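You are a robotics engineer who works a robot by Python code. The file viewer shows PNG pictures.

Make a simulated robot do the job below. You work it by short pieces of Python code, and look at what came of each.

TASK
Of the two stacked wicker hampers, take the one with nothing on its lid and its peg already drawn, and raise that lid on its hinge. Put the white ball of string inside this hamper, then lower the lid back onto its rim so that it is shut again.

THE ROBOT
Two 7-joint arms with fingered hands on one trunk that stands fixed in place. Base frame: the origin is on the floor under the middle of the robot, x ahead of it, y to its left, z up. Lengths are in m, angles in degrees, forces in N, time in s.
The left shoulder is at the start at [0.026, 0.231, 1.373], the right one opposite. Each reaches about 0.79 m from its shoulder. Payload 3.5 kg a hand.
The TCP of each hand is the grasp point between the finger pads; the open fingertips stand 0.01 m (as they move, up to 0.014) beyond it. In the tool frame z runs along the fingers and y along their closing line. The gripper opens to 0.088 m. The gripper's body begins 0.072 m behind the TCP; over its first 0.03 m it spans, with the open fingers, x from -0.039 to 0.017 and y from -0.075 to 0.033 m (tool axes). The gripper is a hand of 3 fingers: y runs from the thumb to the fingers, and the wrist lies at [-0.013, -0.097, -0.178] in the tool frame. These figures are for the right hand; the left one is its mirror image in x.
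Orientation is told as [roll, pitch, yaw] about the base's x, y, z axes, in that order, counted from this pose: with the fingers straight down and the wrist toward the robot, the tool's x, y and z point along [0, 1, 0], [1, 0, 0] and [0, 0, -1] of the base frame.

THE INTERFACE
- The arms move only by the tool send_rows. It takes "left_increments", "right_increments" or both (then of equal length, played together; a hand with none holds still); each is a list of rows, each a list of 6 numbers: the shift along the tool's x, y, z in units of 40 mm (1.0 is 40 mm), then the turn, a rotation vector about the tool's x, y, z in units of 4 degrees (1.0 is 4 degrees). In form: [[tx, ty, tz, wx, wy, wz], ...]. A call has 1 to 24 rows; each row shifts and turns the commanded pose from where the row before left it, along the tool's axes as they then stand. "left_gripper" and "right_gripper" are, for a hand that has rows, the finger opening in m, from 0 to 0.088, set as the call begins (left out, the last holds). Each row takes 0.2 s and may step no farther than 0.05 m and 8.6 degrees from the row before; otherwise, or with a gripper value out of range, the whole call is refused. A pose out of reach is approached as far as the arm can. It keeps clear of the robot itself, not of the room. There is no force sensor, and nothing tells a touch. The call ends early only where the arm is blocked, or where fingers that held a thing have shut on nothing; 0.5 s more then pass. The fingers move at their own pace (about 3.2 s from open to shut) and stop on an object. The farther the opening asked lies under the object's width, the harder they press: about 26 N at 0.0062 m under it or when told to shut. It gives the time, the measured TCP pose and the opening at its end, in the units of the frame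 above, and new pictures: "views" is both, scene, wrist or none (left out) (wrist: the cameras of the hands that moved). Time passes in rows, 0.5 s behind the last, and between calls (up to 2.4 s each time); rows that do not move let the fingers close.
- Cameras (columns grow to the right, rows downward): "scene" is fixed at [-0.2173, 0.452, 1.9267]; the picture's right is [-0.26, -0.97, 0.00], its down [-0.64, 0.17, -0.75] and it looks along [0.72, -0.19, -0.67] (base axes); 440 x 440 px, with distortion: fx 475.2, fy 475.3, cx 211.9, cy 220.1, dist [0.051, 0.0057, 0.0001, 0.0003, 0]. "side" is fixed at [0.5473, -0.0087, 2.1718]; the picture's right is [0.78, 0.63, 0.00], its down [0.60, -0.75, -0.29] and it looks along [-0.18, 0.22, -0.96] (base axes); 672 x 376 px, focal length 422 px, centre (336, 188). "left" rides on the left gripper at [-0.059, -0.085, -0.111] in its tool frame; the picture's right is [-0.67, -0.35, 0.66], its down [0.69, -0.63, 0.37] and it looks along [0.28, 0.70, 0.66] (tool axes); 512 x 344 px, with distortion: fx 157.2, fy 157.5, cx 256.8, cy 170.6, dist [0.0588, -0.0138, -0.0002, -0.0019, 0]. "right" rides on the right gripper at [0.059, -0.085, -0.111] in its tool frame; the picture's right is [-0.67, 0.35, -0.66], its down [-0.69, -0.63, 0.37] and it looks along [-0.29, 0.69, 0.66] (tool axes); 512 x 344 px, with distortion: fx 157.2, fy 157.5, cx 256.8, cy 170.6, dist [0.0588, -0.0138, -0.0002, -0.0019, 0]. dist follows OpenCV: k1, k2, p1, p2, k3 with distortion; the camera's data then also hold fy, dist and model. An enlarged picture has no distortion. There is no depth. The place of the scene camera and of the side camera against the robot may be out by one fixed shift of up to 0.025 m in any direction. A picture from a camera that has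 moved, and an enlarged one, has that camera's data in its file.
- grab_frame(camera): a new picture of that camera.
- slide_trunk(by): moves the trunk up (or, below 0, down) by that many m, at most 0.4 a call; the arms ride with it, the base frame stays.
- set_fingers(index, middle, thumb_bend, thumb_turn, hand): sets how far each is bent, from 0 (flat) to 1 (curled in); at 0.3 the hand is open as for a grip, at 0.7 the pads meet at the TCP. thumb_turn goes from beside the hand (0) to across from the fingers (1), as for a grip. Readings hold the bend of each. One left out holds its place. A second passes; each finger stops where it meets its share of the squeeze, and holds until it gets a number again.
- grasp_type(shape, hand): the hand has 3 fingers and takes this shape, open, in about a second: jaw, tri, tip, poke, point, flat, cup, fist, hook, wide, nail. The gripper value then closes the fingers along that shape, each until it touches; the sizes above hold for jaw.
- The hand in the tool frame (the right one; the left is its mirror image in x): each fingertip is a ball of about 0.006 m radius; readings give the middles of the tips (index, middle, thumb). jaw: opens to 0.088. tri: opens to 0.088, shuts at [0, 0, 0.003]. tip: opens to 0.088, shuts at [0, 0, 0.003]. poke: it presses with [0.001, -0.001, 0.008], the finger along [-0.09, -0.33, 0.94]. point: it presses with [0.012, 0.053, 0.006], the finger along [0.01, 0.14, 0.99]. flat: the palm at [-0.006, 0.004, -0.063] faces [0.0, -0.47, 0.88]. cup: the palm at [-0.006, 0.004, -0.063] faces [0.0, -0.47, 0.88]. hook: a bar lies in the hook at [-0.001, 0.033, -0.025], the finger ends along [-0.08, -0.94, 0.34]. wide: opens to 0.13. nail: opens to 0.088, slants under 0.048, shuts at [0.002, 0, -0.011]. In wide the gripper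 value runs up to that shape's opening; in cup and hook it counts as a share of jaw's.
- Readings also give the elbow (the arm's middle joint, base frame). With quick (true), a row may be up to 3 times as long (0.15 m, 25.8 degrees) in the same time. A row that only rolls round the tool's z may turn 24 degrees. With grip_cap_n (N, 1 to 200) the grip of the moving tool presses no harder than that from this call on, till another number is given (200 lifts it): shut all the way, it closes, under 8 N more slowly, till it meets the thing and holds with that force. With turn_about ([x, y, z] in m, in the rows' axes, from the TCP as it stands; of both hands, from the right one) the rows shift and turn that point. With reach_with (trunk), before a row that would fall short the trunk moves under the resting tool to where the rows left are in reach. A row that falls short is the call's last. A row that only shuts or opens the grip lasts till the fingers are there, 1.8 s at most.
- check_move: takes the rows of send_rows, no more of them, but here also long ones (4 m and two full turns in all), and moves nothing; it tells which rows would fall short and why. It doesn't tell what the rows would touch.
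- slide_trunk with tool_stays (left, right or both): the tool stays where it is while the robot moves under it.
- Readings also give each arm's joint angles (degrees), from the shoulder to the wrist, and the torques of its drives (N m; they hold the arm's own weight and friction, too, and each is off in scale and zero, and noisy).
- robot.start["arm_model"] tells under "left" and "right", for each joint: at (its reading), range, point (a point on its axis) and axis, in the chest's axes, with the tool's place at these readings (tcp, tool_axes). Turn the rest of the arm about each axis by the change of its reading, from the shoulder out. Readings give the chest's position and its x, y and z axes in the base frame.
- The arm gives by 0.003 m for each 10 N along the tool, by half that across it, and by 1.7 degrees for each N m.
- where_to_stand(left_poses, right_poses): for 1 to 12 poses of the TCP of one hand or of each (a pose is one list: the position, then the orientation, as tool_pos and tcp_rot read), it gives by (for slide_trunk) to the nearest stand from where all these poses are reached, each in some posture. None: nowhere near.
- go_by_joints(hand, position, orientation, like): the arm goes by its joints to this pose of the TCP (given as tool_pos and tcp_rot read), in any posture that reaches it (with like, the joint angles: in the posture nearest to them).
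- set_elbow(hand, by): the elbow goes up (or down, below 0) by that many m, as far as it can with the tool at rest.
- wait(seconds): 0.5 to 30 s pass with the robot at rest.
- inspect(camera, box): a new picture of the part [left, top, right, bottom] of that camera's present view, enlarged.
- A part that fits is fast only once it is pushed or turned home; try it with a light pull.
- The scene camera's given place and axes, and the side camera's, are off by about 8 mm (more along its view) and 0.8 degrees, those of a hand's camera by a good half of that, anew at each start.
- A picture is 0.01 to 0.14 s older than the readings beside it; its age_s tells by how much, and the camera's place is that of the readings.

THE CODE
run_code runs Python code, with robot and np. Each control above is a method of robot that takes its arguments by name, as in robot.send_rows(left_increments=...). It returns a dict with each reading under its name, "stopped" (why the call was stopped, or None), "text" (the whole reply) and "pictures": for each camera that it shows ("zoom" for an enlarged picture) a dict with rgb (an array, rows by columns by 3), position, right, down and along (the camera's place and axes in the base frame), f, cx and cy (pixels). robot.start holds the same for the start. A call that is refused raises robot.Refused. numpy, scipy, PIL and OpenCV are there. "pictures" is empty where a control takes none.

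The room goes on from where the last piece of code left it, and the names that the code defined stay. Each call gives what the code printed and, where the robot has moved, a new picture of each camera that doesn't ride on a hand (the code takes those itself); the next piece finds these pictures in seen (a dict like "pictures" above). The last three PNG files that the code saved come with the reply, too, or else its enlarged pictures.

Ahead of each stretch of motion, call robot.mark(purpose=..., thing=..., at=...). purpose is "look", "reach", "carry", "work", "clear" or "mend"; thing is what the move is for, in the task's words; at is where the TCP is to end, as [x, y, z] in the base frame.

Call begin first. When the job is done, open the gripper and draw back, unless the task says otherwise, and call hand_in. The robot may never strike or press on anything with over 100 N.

Request:
begin()

```text
The code runs in /workdir/runs/start0.
time: 0.0
left_tool_pos: [0.3641, 0.4383, 1.5285]
left_tcp_rot: [0.0, 0.1, 0.0]
left_gripper_width: 0.0874
left_shape: jaw
left_bend: [0.3, 0.3, 0.3, 0.97]
left_fingertips: [[-0.0051, 0.0493, 0.0019], [0.0091, 0.0499, 0.0033], [0.0, -0.0509, 0.0006]]
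left_joint angles: [132.5, 16.7, 85.2, 87.5, 33.6, 139.3, 50.0]
left_joint torques: [12.41, 0.65, -2.88, -1.02, 0.31, 0.28, 0.0]
left_elbow: [0.2493, 0.1946, 1.5748]
right_tool_pos: [0.3428, 0.0151, 1.5298]
right_tcp_rot: [0.0, 0.1, 0.0]
right_gripper_width: 0.0875
right_shape: jaw
right_bend: [0.3, 0.3, 0.3, 0.97]
right_fingertips: [[0.0049, 0.0491, 0.0022], [-0.0089, 0.0504, 0.0023], [0.0001, -0.0492, 0.001]]
right_joint angles: [142.1, 44.2, -78.3, 89.3, -111.2, 117.0, -142.0]
right_joint torques: [8.61, 3.15, 3.69, -3.78, -0.25, -0.15, 0.03]
right_elbow: [0.1916, -0.2692, 1.6227]
trunk travel left (down, up): [-0.414, 0.04]
chest position: [-0.0271, 0.0003, 1.3457]
chest axes: [[1.0, -0.0002, -0.0069], [0.0002, 1.0, -0.0007], [0.0069, 0.0007, 1.0]]
at 0 s; pictures: scene, side
```

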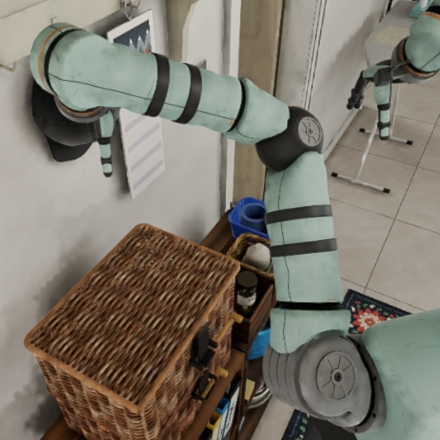

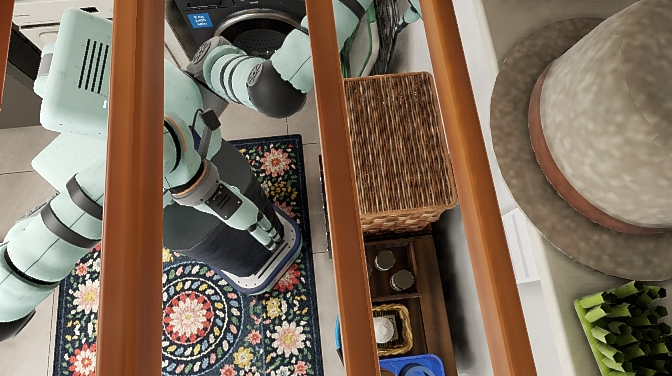

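```python
from PIL import Image
import json
print(robot.start.keys())
print(robot.start['arm_model'])
def save(p,name,s=1):
    im=Image.fromarray(p['rgb'])
    if s!=1: im=im.resize((int(im.width*s),int(im.height*s)),Image.LANCZOS)
    im.save(name)
for k,p in robot.start['pictures'].items():
    print(k,{a:b for a,b in p.items() if a!='rgb'})
l=robot.grab_frame(camera='left'); r=robot.grab_frame(camera='right')
print(l['pictures'].keys())
L0=l['pictures']['left'];R0=r['pictures']['right']
print({a:b for a,b in L0.items() if a!='rgb'})
save(L0,'l.png',2);save(R0,'r.png',2)
save(robot.start['pictures']['scene'],'s.png',2.5)
```

```text
dict_keys(['stopped', 'text', 'time', 'left_tool_pos', 'left_tcp_rot', 'left_gripper_width', 'left_shape', 'left_bend', 'left_fingertips', 'left_joint angles', 'left_joint torques', 'left_elbow', 'right_tool_pos', 'right_tcp_rot', 'right_gripper_width', 'right_shape', 'right_bend', 'right_fingertips', 'right_joint angles', 'right_joint torques', 'right_elbow', 'trunk travel left (down, up)', 'chest position', 'chest axes', 'pictures', 'arm_model'])
{'left': {'at': [132.47, 16.66, 85.19, 87.51, 33.56, 139.33, 50.0], 'range': [[-66.0, 170.0], [-23.0, 147.0], [-147.0, 147.0], [2.0, 144.0], [-164.0, 164.0], [-164.0, 164.0], [-172.0, 172.0]], 'point': [[0.0378, 0.1721, -0.0037], [0.0524, 0.2296, 0.0282], [0.119, 0.2107, 0.0864], [0.2728, 0.1936, 0.2324], [0.2924, 0.2707, 0.286], [0.2888, 0.4499, 0.3613], [0.3223, 0.4499, 0.3177]], 'axis': [[0.0005, -0.9551, -0.2962], [-0.6764, -0.2185, 0.7034], [-0.7365, 0.2089, -0.6433], [-0.6745, -0.2977, 0.6756], [0.0183, -0.9216, -0.3878], [-0.8308, -0.5565, -0.0066], [-0.608, -0.0005, 0.794]], 'slides': [False, False, False, False, False, False, False], 'tcp': [0.3871, 0.4373, 0.1842], 'tool_axes': [[0.0001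, 1.0, 0.0008], [1.0, -0.0001, 0.0077], [0.0077, 0.0008, -1.0]]}, 'right': {'at': [142.13, 44.16, -78.33, 89.32, -111.23, 117.04, -141.96], 'range': [[-66.0, 170.0], [-23.0, 147.0], [-147.0, 147.0], [2.0, 144.0], [-164.0, 164.0], [-164.0, 164.0], [-172.0, 172.0]], 'point': [[0.0378, -0.1739, -0.0039], [0.05, -0.2308, 0.0301], [0.0993, -0.2512, 0.103], [0.2175, -0.2707, 0.2788], [0.2442, -0.1888, 0.3208], [0.2673, 0.0001, 0.3609], [0.3007, 0.0001, 0.3172]], 'axis': [[-0.0005, -0.9555, 0.2949], [0.7904, -0.181, -0.5852], [0.5457, -0.226, 0.8069], [-0.8304, -0.0164, 0.557], [0.1191, 0.9713, 0.2061], [-0.1195, 0.6826, -0.721], [0.6079, 0.0005, -0.794]], 'slides': [False, False, False, False, False, False, False], 'tcp': [0.3655, 0.0129, 0.1838], 'tool_axes': [[0.0002, 1.0, 0.0008], [1.0, -0.0002, 0.0076], [0.0076, 0.0008, -1.0]]}}
scene {'position': array([-0.2173,  0.452 ,  1.9267]), 'right': array([-0.2613, -0.9653,  0.    ]), 'down': array([-0.6428,  0.174 , -0.746 ]), 'along': array([ 0.7201, -0.1949, -0.666 ]), 'f': 475.2, 'cx': 211.9, 'cy': 220.1, 'fy': 475.3, 'dist': array([0.051 , 0.0057, 0.0001, 0.0003, 0.    ]), 'model': 'radial', 'age_s': 0.016}
right {'position': array([0.2578, 0.0724, 1.6396]), 'right': array([ 0.3485, -0.6695,  0.6559]), 'down': array([-0.6306, -0.6852, -0.3644]), 'along': array([ 0.6935, -0.2866, -0.661 ]), 'f': 157.2, 'cx': 256.8, 'cy': 170.6, 'fy': 157.5, 'dist': array([ 0.0588, -0.0138, -0.0002, -0.0019,  0.    ]), 'model': 'radial', 'age_s': 0.019}
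left {'position': array([0.2811, 0.381 , 1.6401]), 'right': array([-0.3494, -0.6702, -0.6548]), 'down': array([-0.6299,  0.6854, -0.3654]), 'along': array([ 0.6937,  0.2848, -0.6616]), 'f': 157.2, 'cx': 256.8, 'cy': 170.6, 'fy': 157.5, 'dist': array([ 0.0588, -0.0138, -0.0002, -0.0019,  0.    ]), 'model': 'radial', 'age_s': 0.041}
side {'position': array([ 0.5473, -0.0087,  2.1718]), 'right': array([0.7804, 0.6252, 0.    ]), 'down': array([ 0.5988, -0.7474, -0.288 ]), 'along': array([-0.1801,  0.2247, -0.9576]), 'f': 421.5, 'cx': 336.0, 'cy': 188.0, 'age_s': 0.048}
dict_keys(['left'])
{'position': array([0.2811, 0.381 , 1.6401]), 'right': array([-0.3494, -0.6702, -0.6548]), 'down': array([-0.6299,  0.6854, -0.3654]), 'along': array([ 0.6937,  0.2848, -0.6616]), 'f': 157.2, 'cx': 256.8, 'cy': 170.6, 'fy': 157.5, 'dist': array([ 0.0588, -0.0138, -0.0002, -0.0019,  0.    ]), 'model': 'radial', 'age_s': 0.041}
at 0 s; pictures: l.png, r.png, s.png
```

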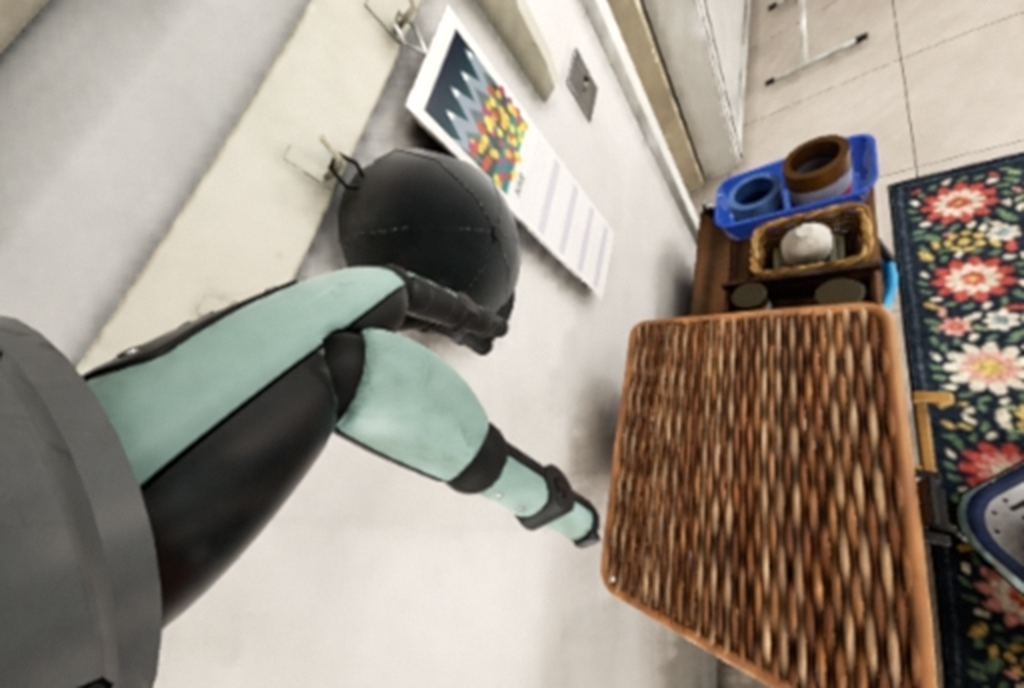

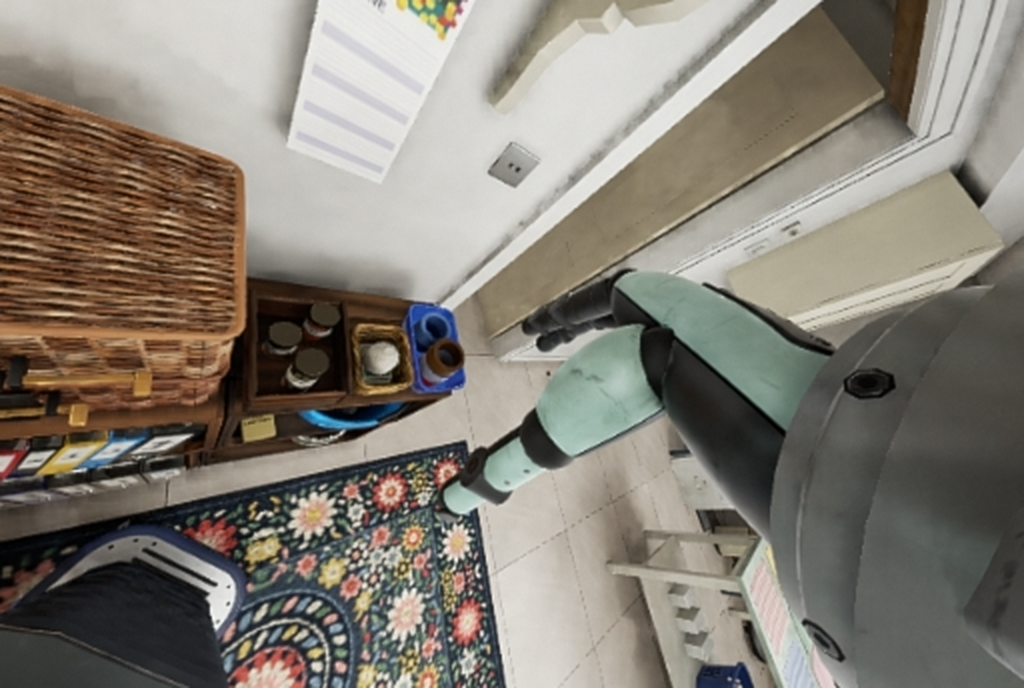

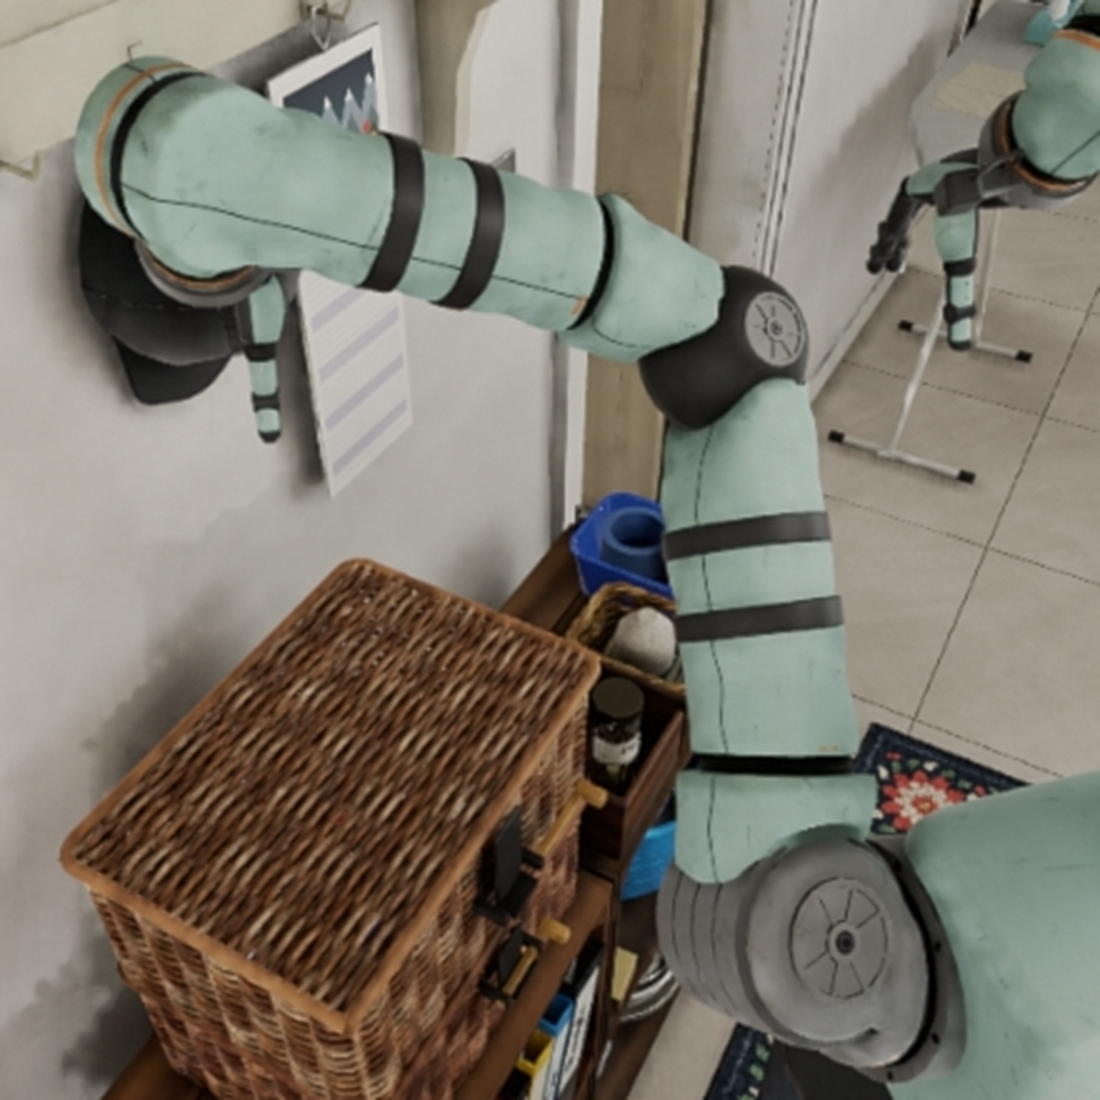

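```python
def insp(cam,box,name=None):
    r=robot.inspect(camera=cam,box=box)
    p=r['pictures']['zoom']
    if name: save(p,name)
    return p
zs1=insp('scene',[160,290,270,420],'a.png')
print(zs1['rgb'].shape,{a:b for a,b in zs1.items() if a!='rgb'})
zr1=insp('right',[0,130,130,230],'b.png')
zl1=insp('left',[412,170,512,300],'c.png')
```

```text
(440, 440, 3) {'position': array([-0.2173,  0.452 ,  1.9267]), 'right': array([-0.2613, -0.9653,  0.    ]), 'down': array([-0.6428,  0.174 , -0.746 ]), 'along': array([ 0.7201, -0.1949, -0.666 ]), 'f': 1629.3, 'cx': 209.3, 'cy': -239.3, 'age_s': 0.016}
at 0 s; pictures: a.png, b.png, c.png
```

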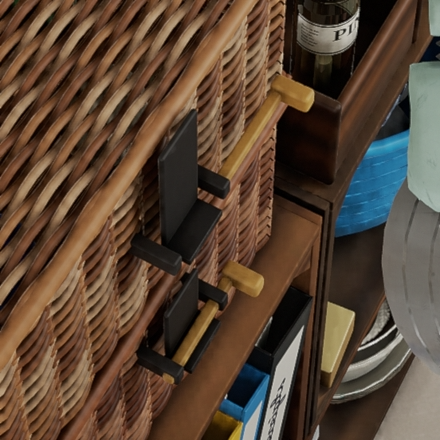

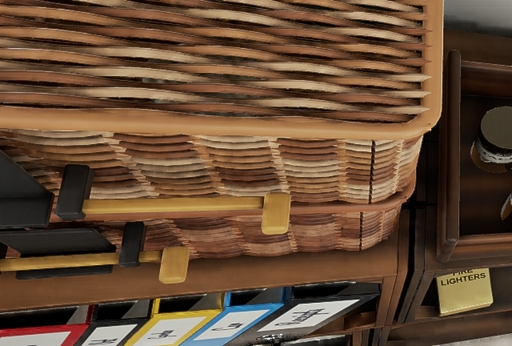

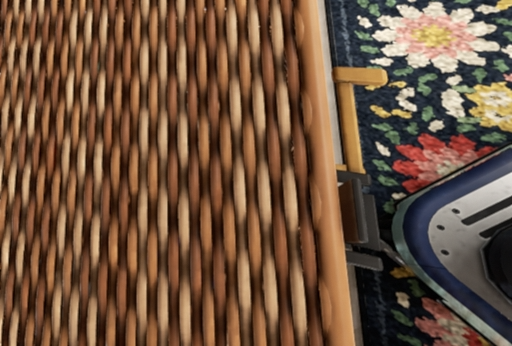

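```python
import cv2
from scipy.spatial.transform import Rotation as Rot
def ray(p,u,v):
    if p.get('dist') is not None:
        K=np.array([[p['f'],0,p['cx']],[0,p.get('fy',p['f']),p['cy']],[0,0,1.]])
        x,y=cv2.undistortPointsIter(np.array([[[u,v]]],float),K,np.array(p['dist'],float),None,None,(3,100,1e-9))[0,0]
    else:
        x=(u-p['cx'])/p['f'];y=(v-p['cy'])/p.get('fy',p['f'])
    d=x*np.array(p['right'])+y*np.array(p['down'])+np.array(p['along'])
    return np.array(p['position']),d/np.linalg.norm(d)
def proj(p,X):
    d=np.array(X)-p['position']
    z=d@p['along'];x=d@p['right']/z;y=d@p['down']/z
    if p.get('dist') is not None:
        k1,k2,p1,p2,k3=p['dist'];r2=x*x+y*y
        s=1+k1*r2+k2*r2*r2+k3*r2**3
        x,y=x*s+2*p1*x*y+p2*(r2+2*x*x),y*s+p1*(r2+2*y*y)+2*p2*x*y
    return np.array([p['cx']+p['f']*x,p['cy']+p.get('fy',p['f'])*y])
def tri(obs):
    A=np.zeros((3,3));b=np.zeros(3);rs=[]
    for p,u,v in obs:
        o,d=ray(p,u,v);M=np.eye(3)-np.outer(d,d);A+=M;b+=M@o;rs.append((o,d))
    X=np.linalg.solve(A,b)
    return X.round(4),[round(float(np.linalg.norm(np.cross(X-o,d))),4) for o,d in rs]
def onz(p,u,v,z):
    o,d=ray(p,u,v);return (o+d*(z-o[2])/d[2]).round(4)
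S0=robot.start['pictures']['scene'];D0=robot.start['pictures']['side']
# lid corners
print('far-back',tri([(S0,352/2.5,558/2.5),(L0,634/2,321/2),(R0,243/2,165/2),(D0,459,207)]))
print('far-front',tri([(S0,603/2.5,660/2.5),(L0,888/2,303/2),(R0,245/2,335/2)]))
print('near-back',tri([(S0,58/2.5,858/2.5),(L0,601/2,585/2),(D0,431,71)]))
print('ball',tri([(S0,643/2.5,642/2.5),(L0,807/2,245/2),(R0,380/2,358/2),(D0,383,329)]))
save(D0,'d.png',2)
zd=insp('side',[330,220,480,376],'a.png')
zr=insp('right',[150,135,250,215],'b.png')
```

```text
far-back (array([0.6232, 0.3823, 1.1569]), [0.022, 0.0153, 0.0079, 0.0022])
far-front (array([0.4197, 0.1946, 1.1798]), [0.0223, 0.0139, 0.015])
near-back (array([0.3469, 0.6441, 1.1775]), [0.0108, 0.0142, 0.0076])
ball (array([0.6677, 0.0489, 0.9015]), [0.0303, 0.0211, 0.0144, 0.0097])
at 0 s; pictures: d.png, a.png, b.png
```

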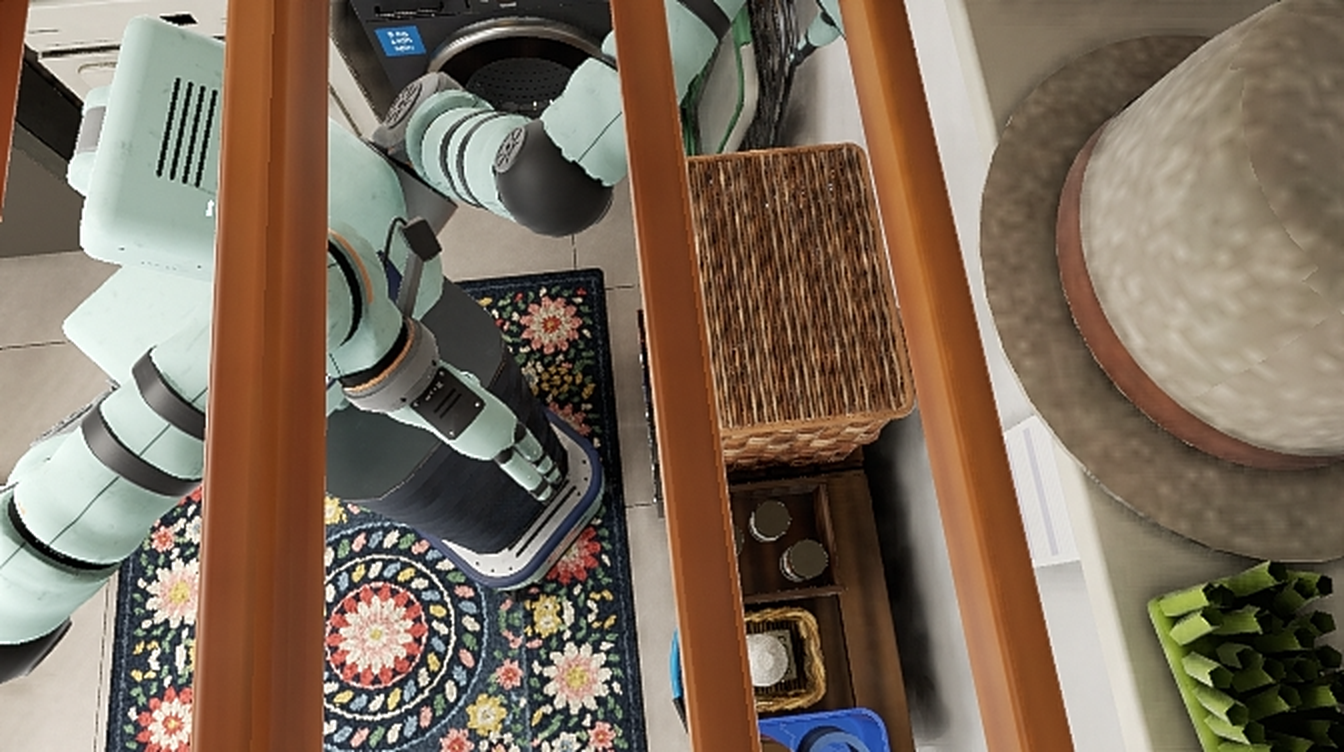

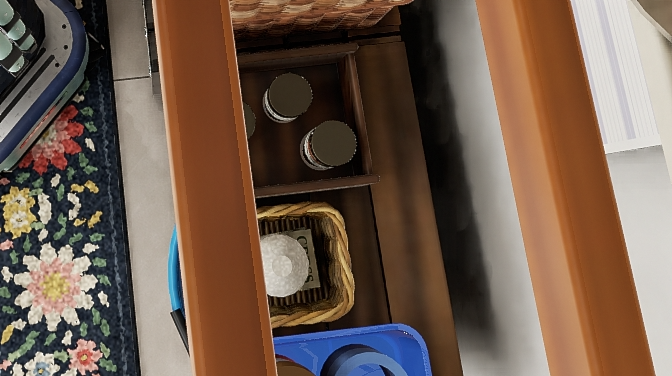

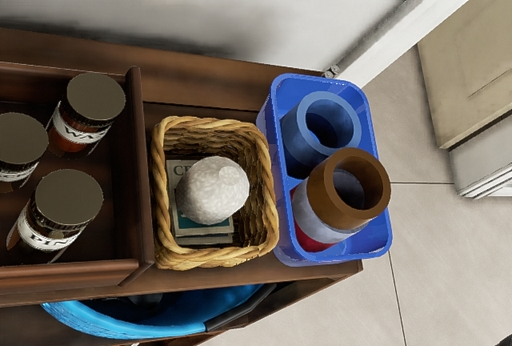

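```python
zd2=insp('side',[355,295,425,365]);save(zd2,'a.png',1.6)
zr2=insp('right',[165,155,215,205]);save(zr2,'b.png',2)
zl2=insp('left',[365,90,445,155]);save(zl2,'c.png',2)
```

```text
at 0 s; pictures: a.png, b.png, c.png
```

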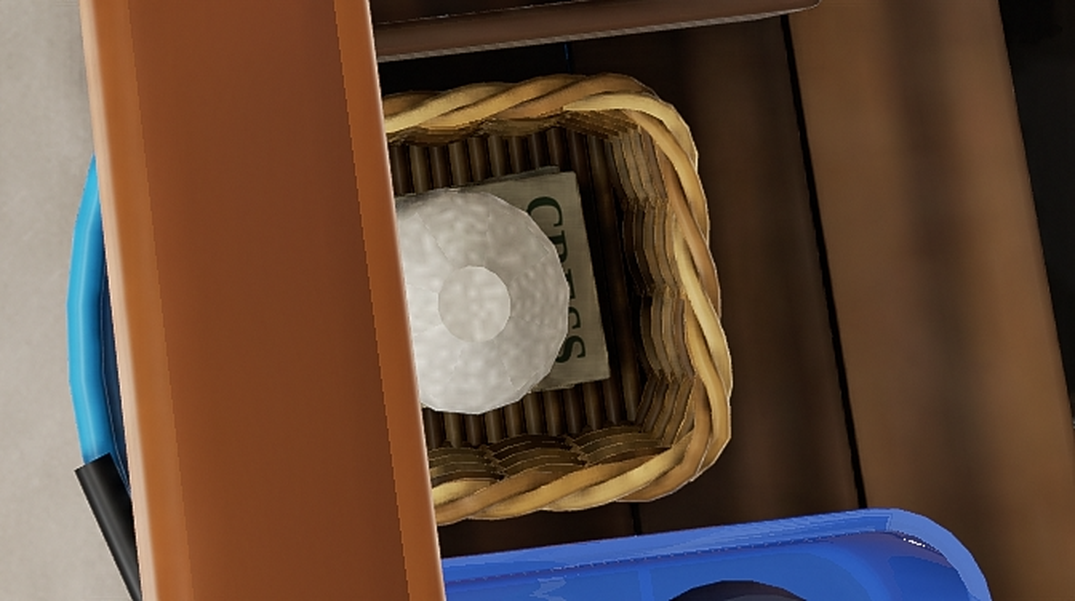

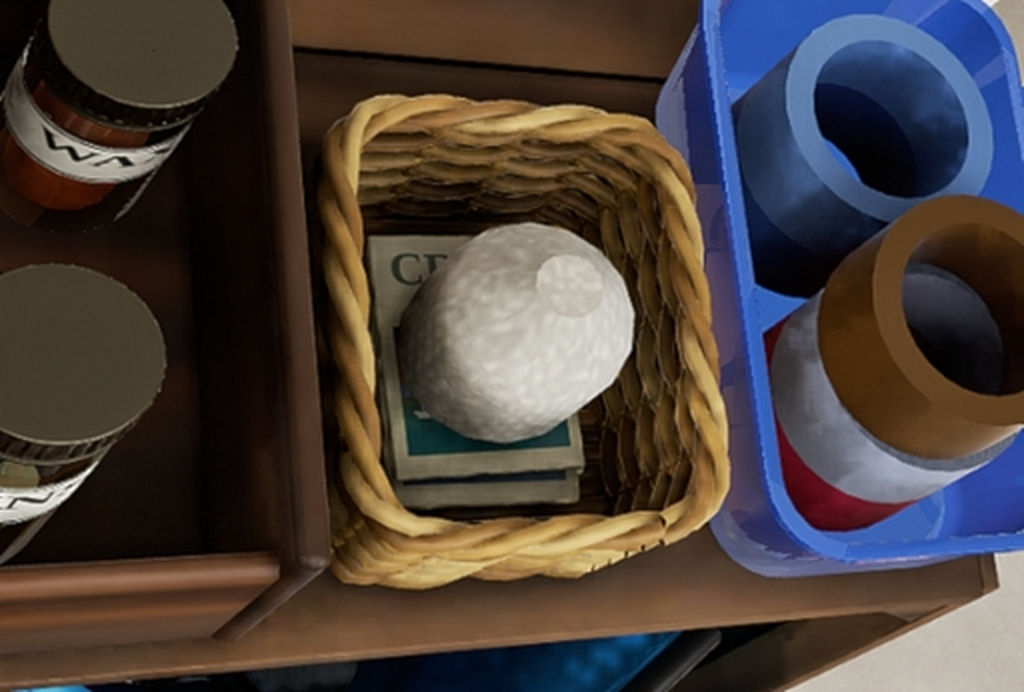

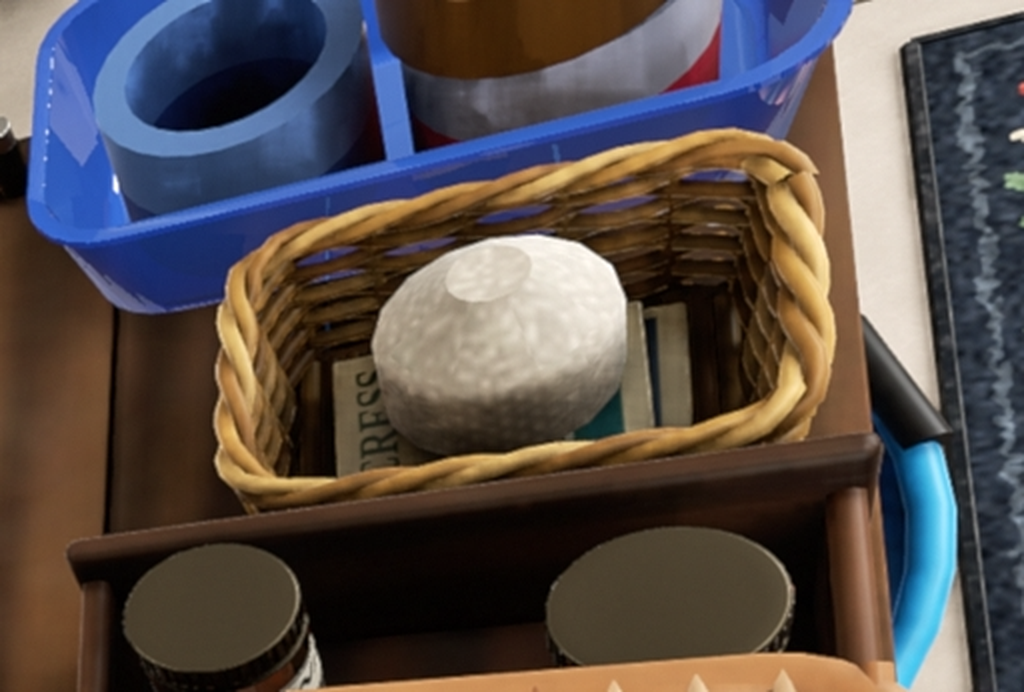

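```python
zs2=insp('scene',[335,65,415,145]);save(zs2,'a.png',2)
zs3=insp('scene',[70,115,150,195]);save(zs3,'b.png',2)
zd3=insp('side',[215,195,335,262]);save(zd3,'c.png',1.6)
for pose in [[0.668,0.049,0.89,0,0,0],[0.668,0.049,0.89,0,0,43],[0.668,0.049,0.89,0,-15,43],[0.668,0.049,0.89,0,-25,43],[0.668,0.049,0.89,0,-15,25],[0.42,0.33,1.03,0,0,43],[0.42,0.33,1.03,0,-20,43],[0.42,0.33,1.03,0,-20,90]]:
    r=robot.where_to_stand(right_poses=[pose]);print(pose,r['text'])
```

```text
[0.668, 0.049, 0.89, 0, 0, 0] by: -0.4
[0.668, 0.049, 0.89, 0, 0, 43] by: -0.4
[0.668, 0.049, 0.89, 0, -15, 43] by: -0.4
[0.668, 0.049, 0.89, 0, -25, 43] by: -0.3
[0.668, 0.049, 0.89, 0, -15, 25] by: -0.3
[0.42, 0.33, 1.03, 0, 0, 43] by: None
[0.42, 0.33, 1.03, 0, -20, 43] by: -0.1
[0.42, 0.33, 1.03, 0, -20, 90] by: -0.2
at 0 s; pictures: scene, side, a.png, b.png, c.png
```

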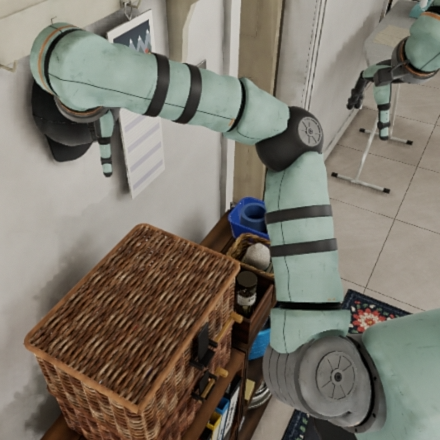

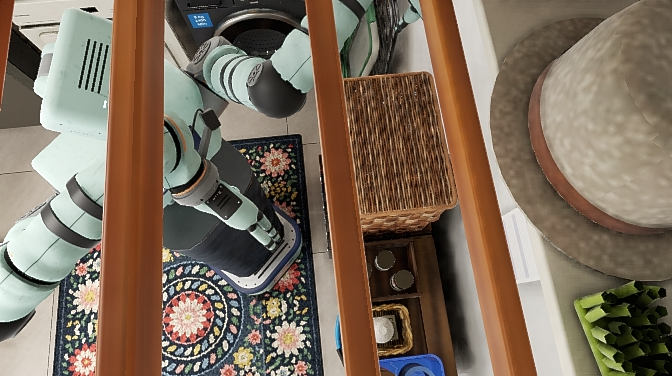

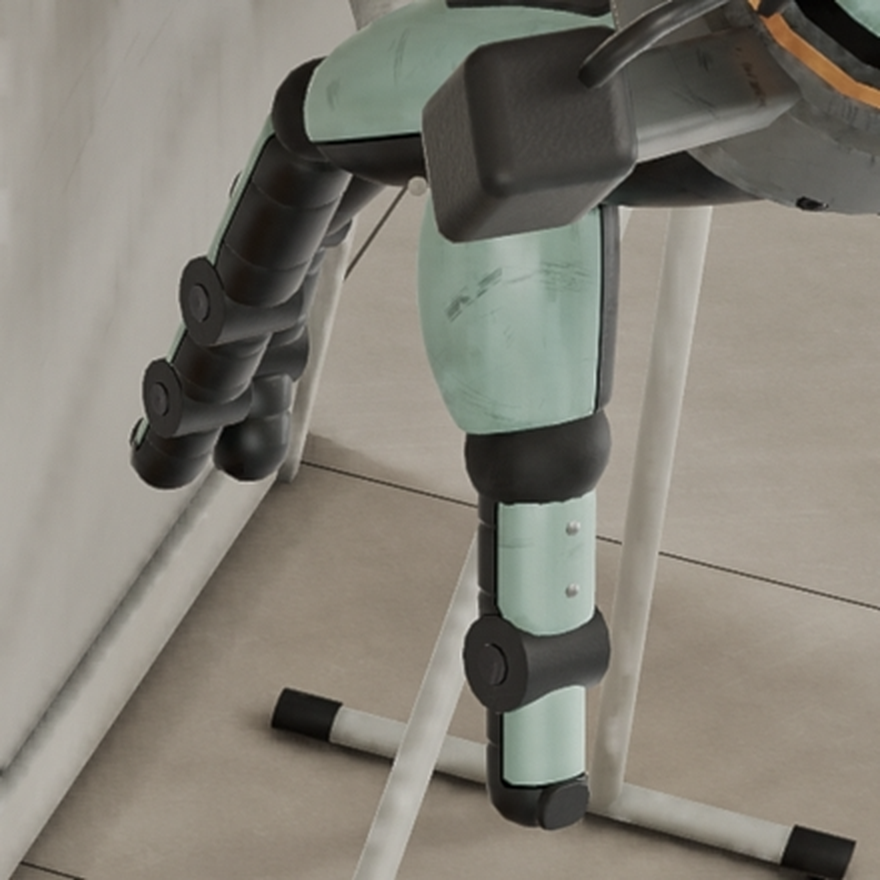

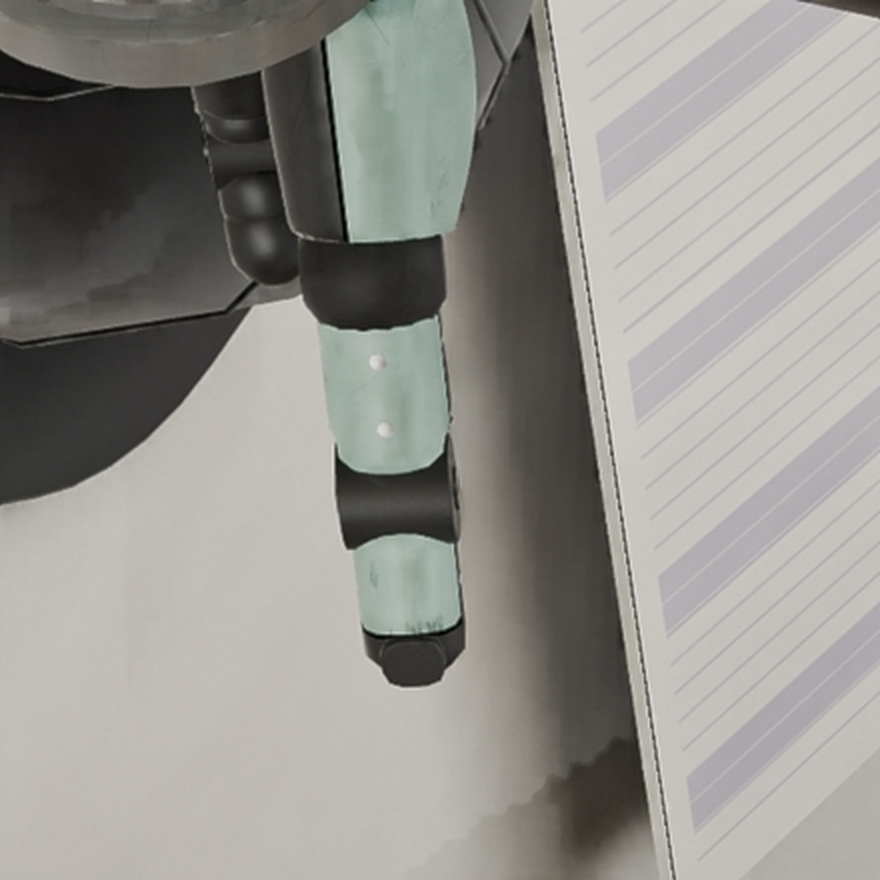

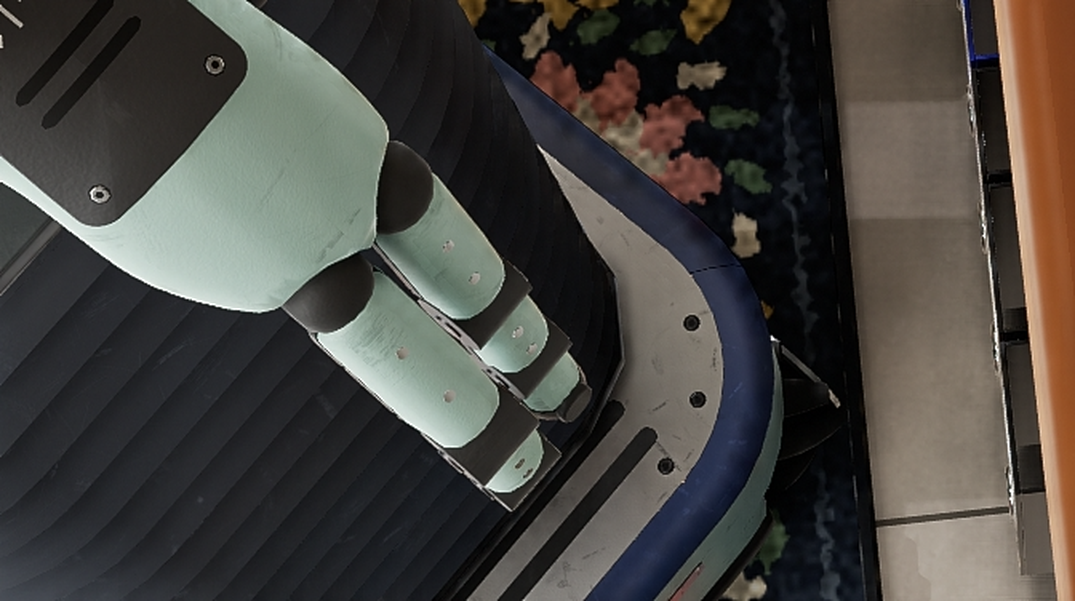

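```python
zs4=insp('scene',[180,305,252,377]);save(zs4,'a.png',2.2)
zr4=insp('right',[0,160,84,218]);save(zr4,'b.png',2)
zl4=insp('left',[432,190,512,280]);save(zl4,'c.png',2.5)
```

```text
at 0 s; pictures: a.png, b.png, c.png
```

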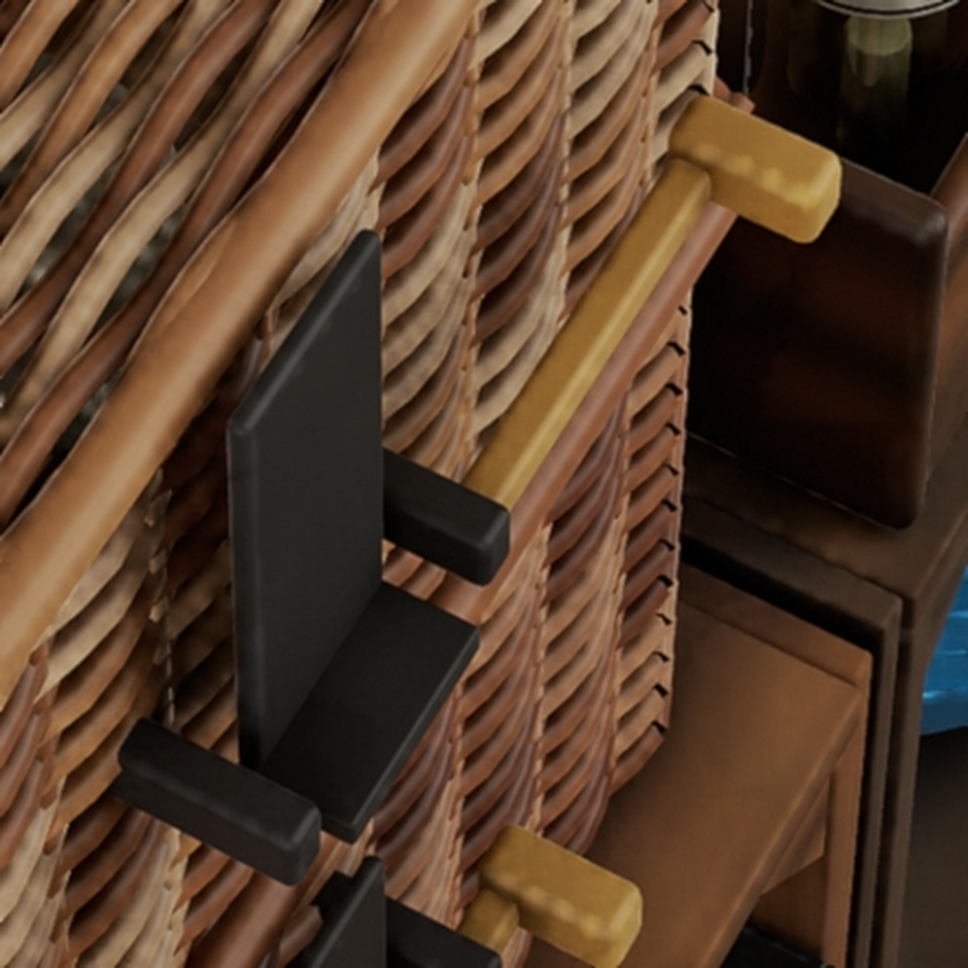

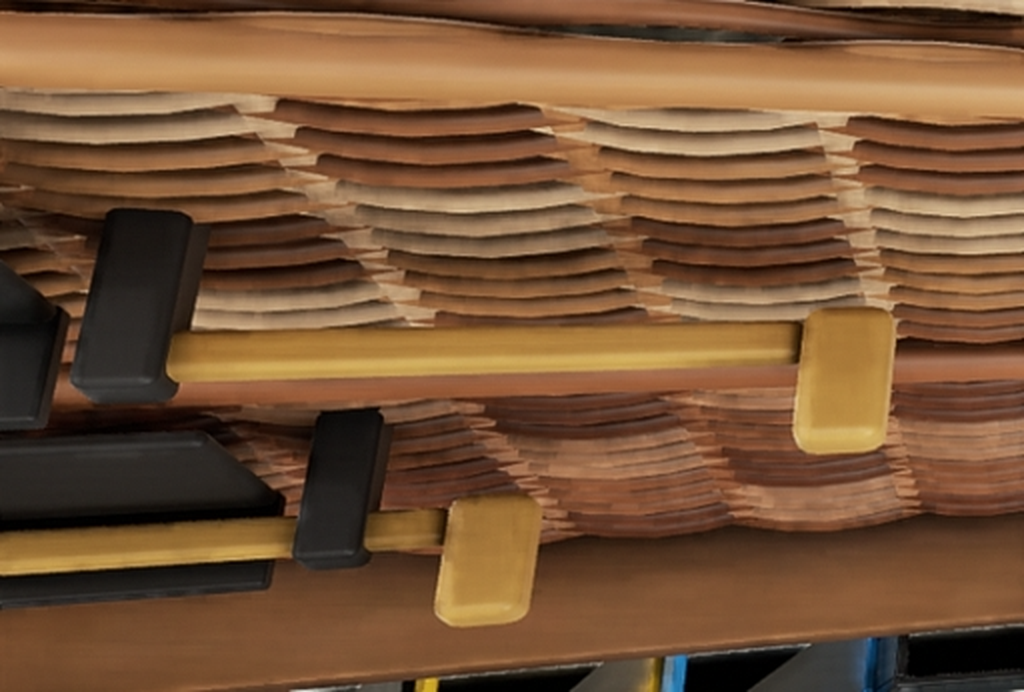

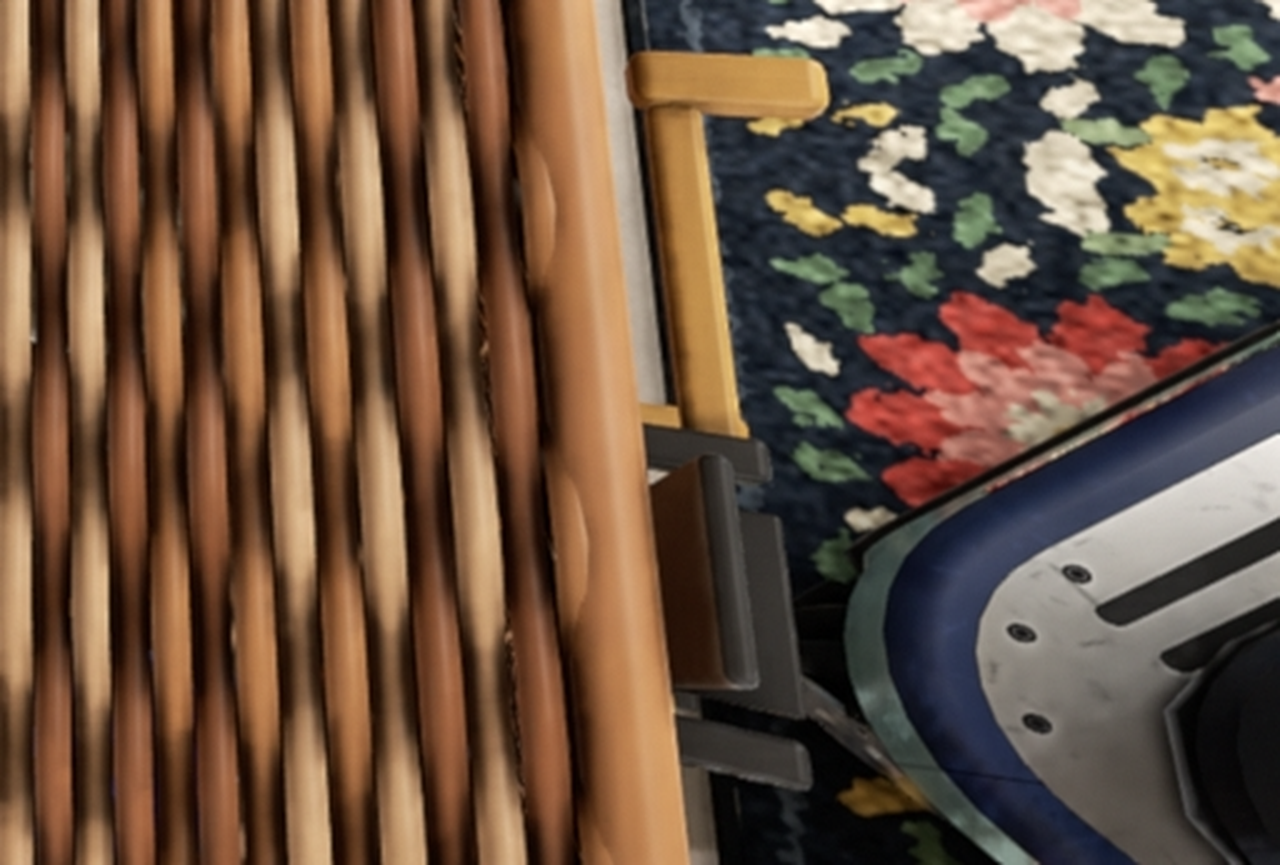

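```python
zs5=insp('scene',[20,0,230,210]);save(zs5,'a.png',2.2)
zr5=insp('right',[100,0,280,120]);save(zr5,'b.png',2)
zl5=insp('left',[160,60,340,200]);save(zl5,'c.png',2.5)
```

```text
at 0 s; pictures: a.png, b.png, c.png
```

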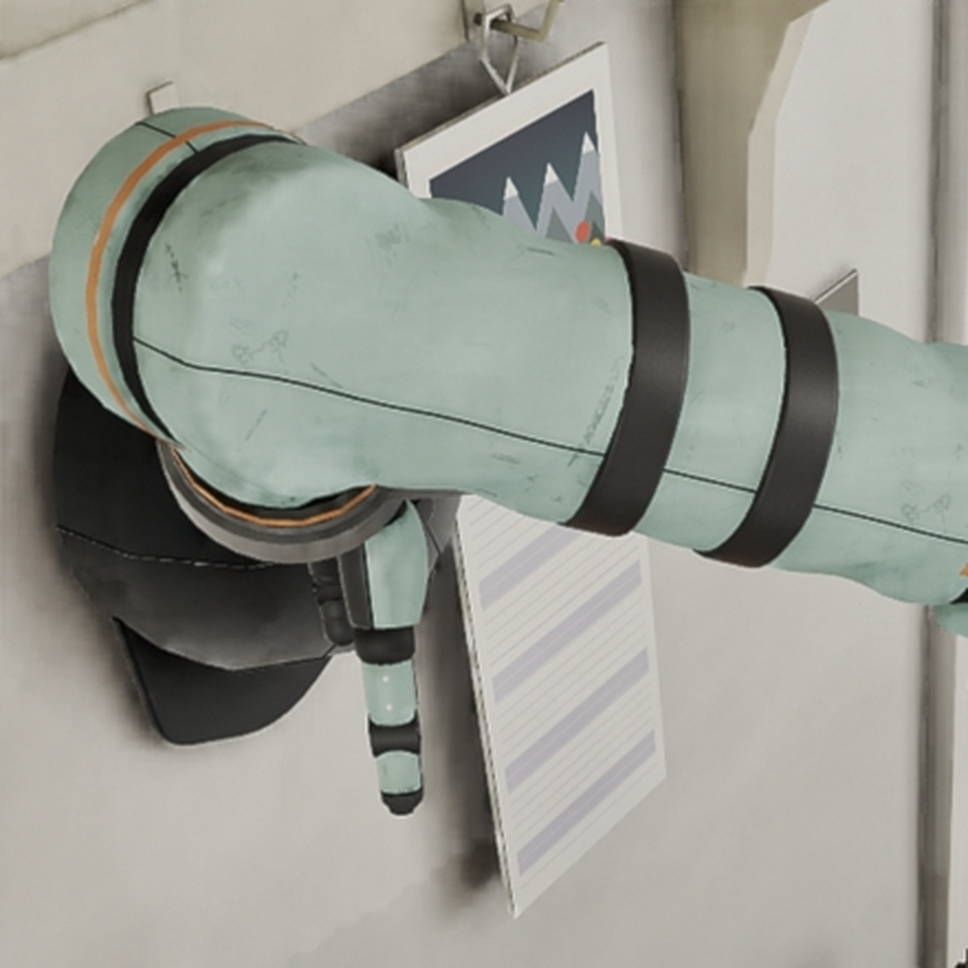

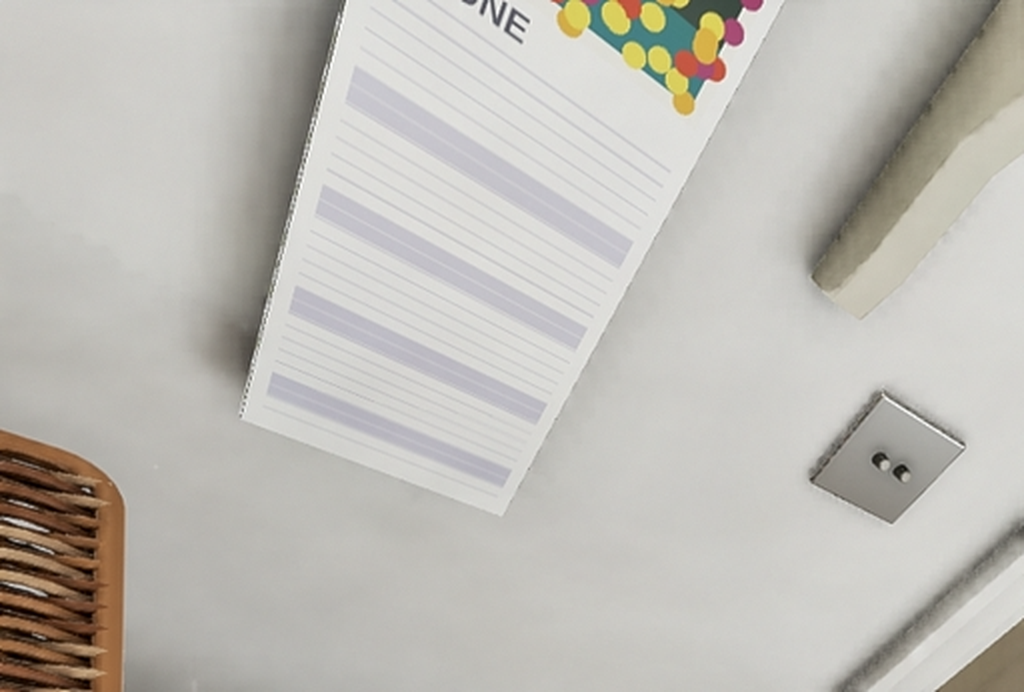

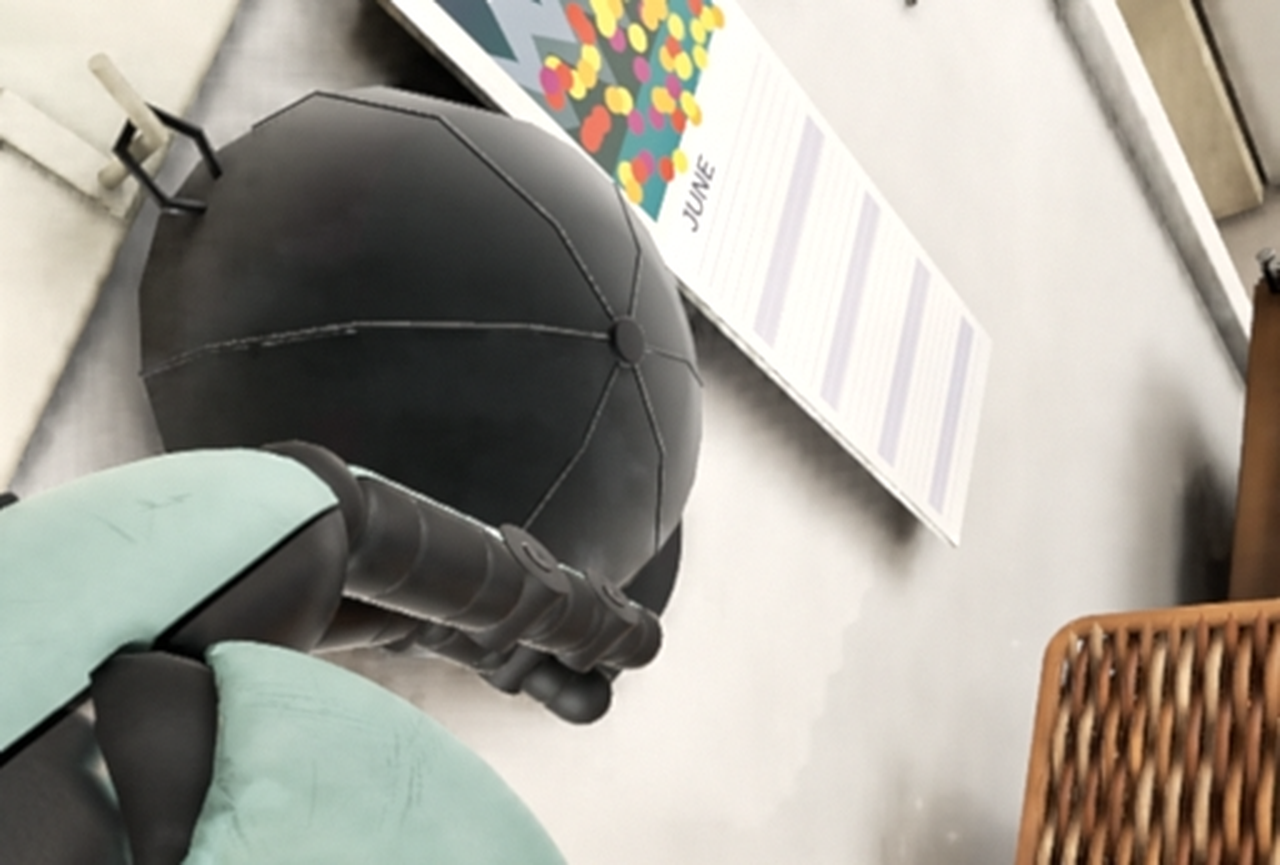

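```python
zr6=insp('right',[180,140,340,275]);save(zr6,'a.png',2.5)
zl6=insp('left',[400,0,512,180]);save(zl6,'b.png',2.5)
zs6=insp('scene',[215,175,365,325]);save(zs6,'c.png',2.2)
```

```text
at 0 s; pictures: a.png, b.png, c.png
```

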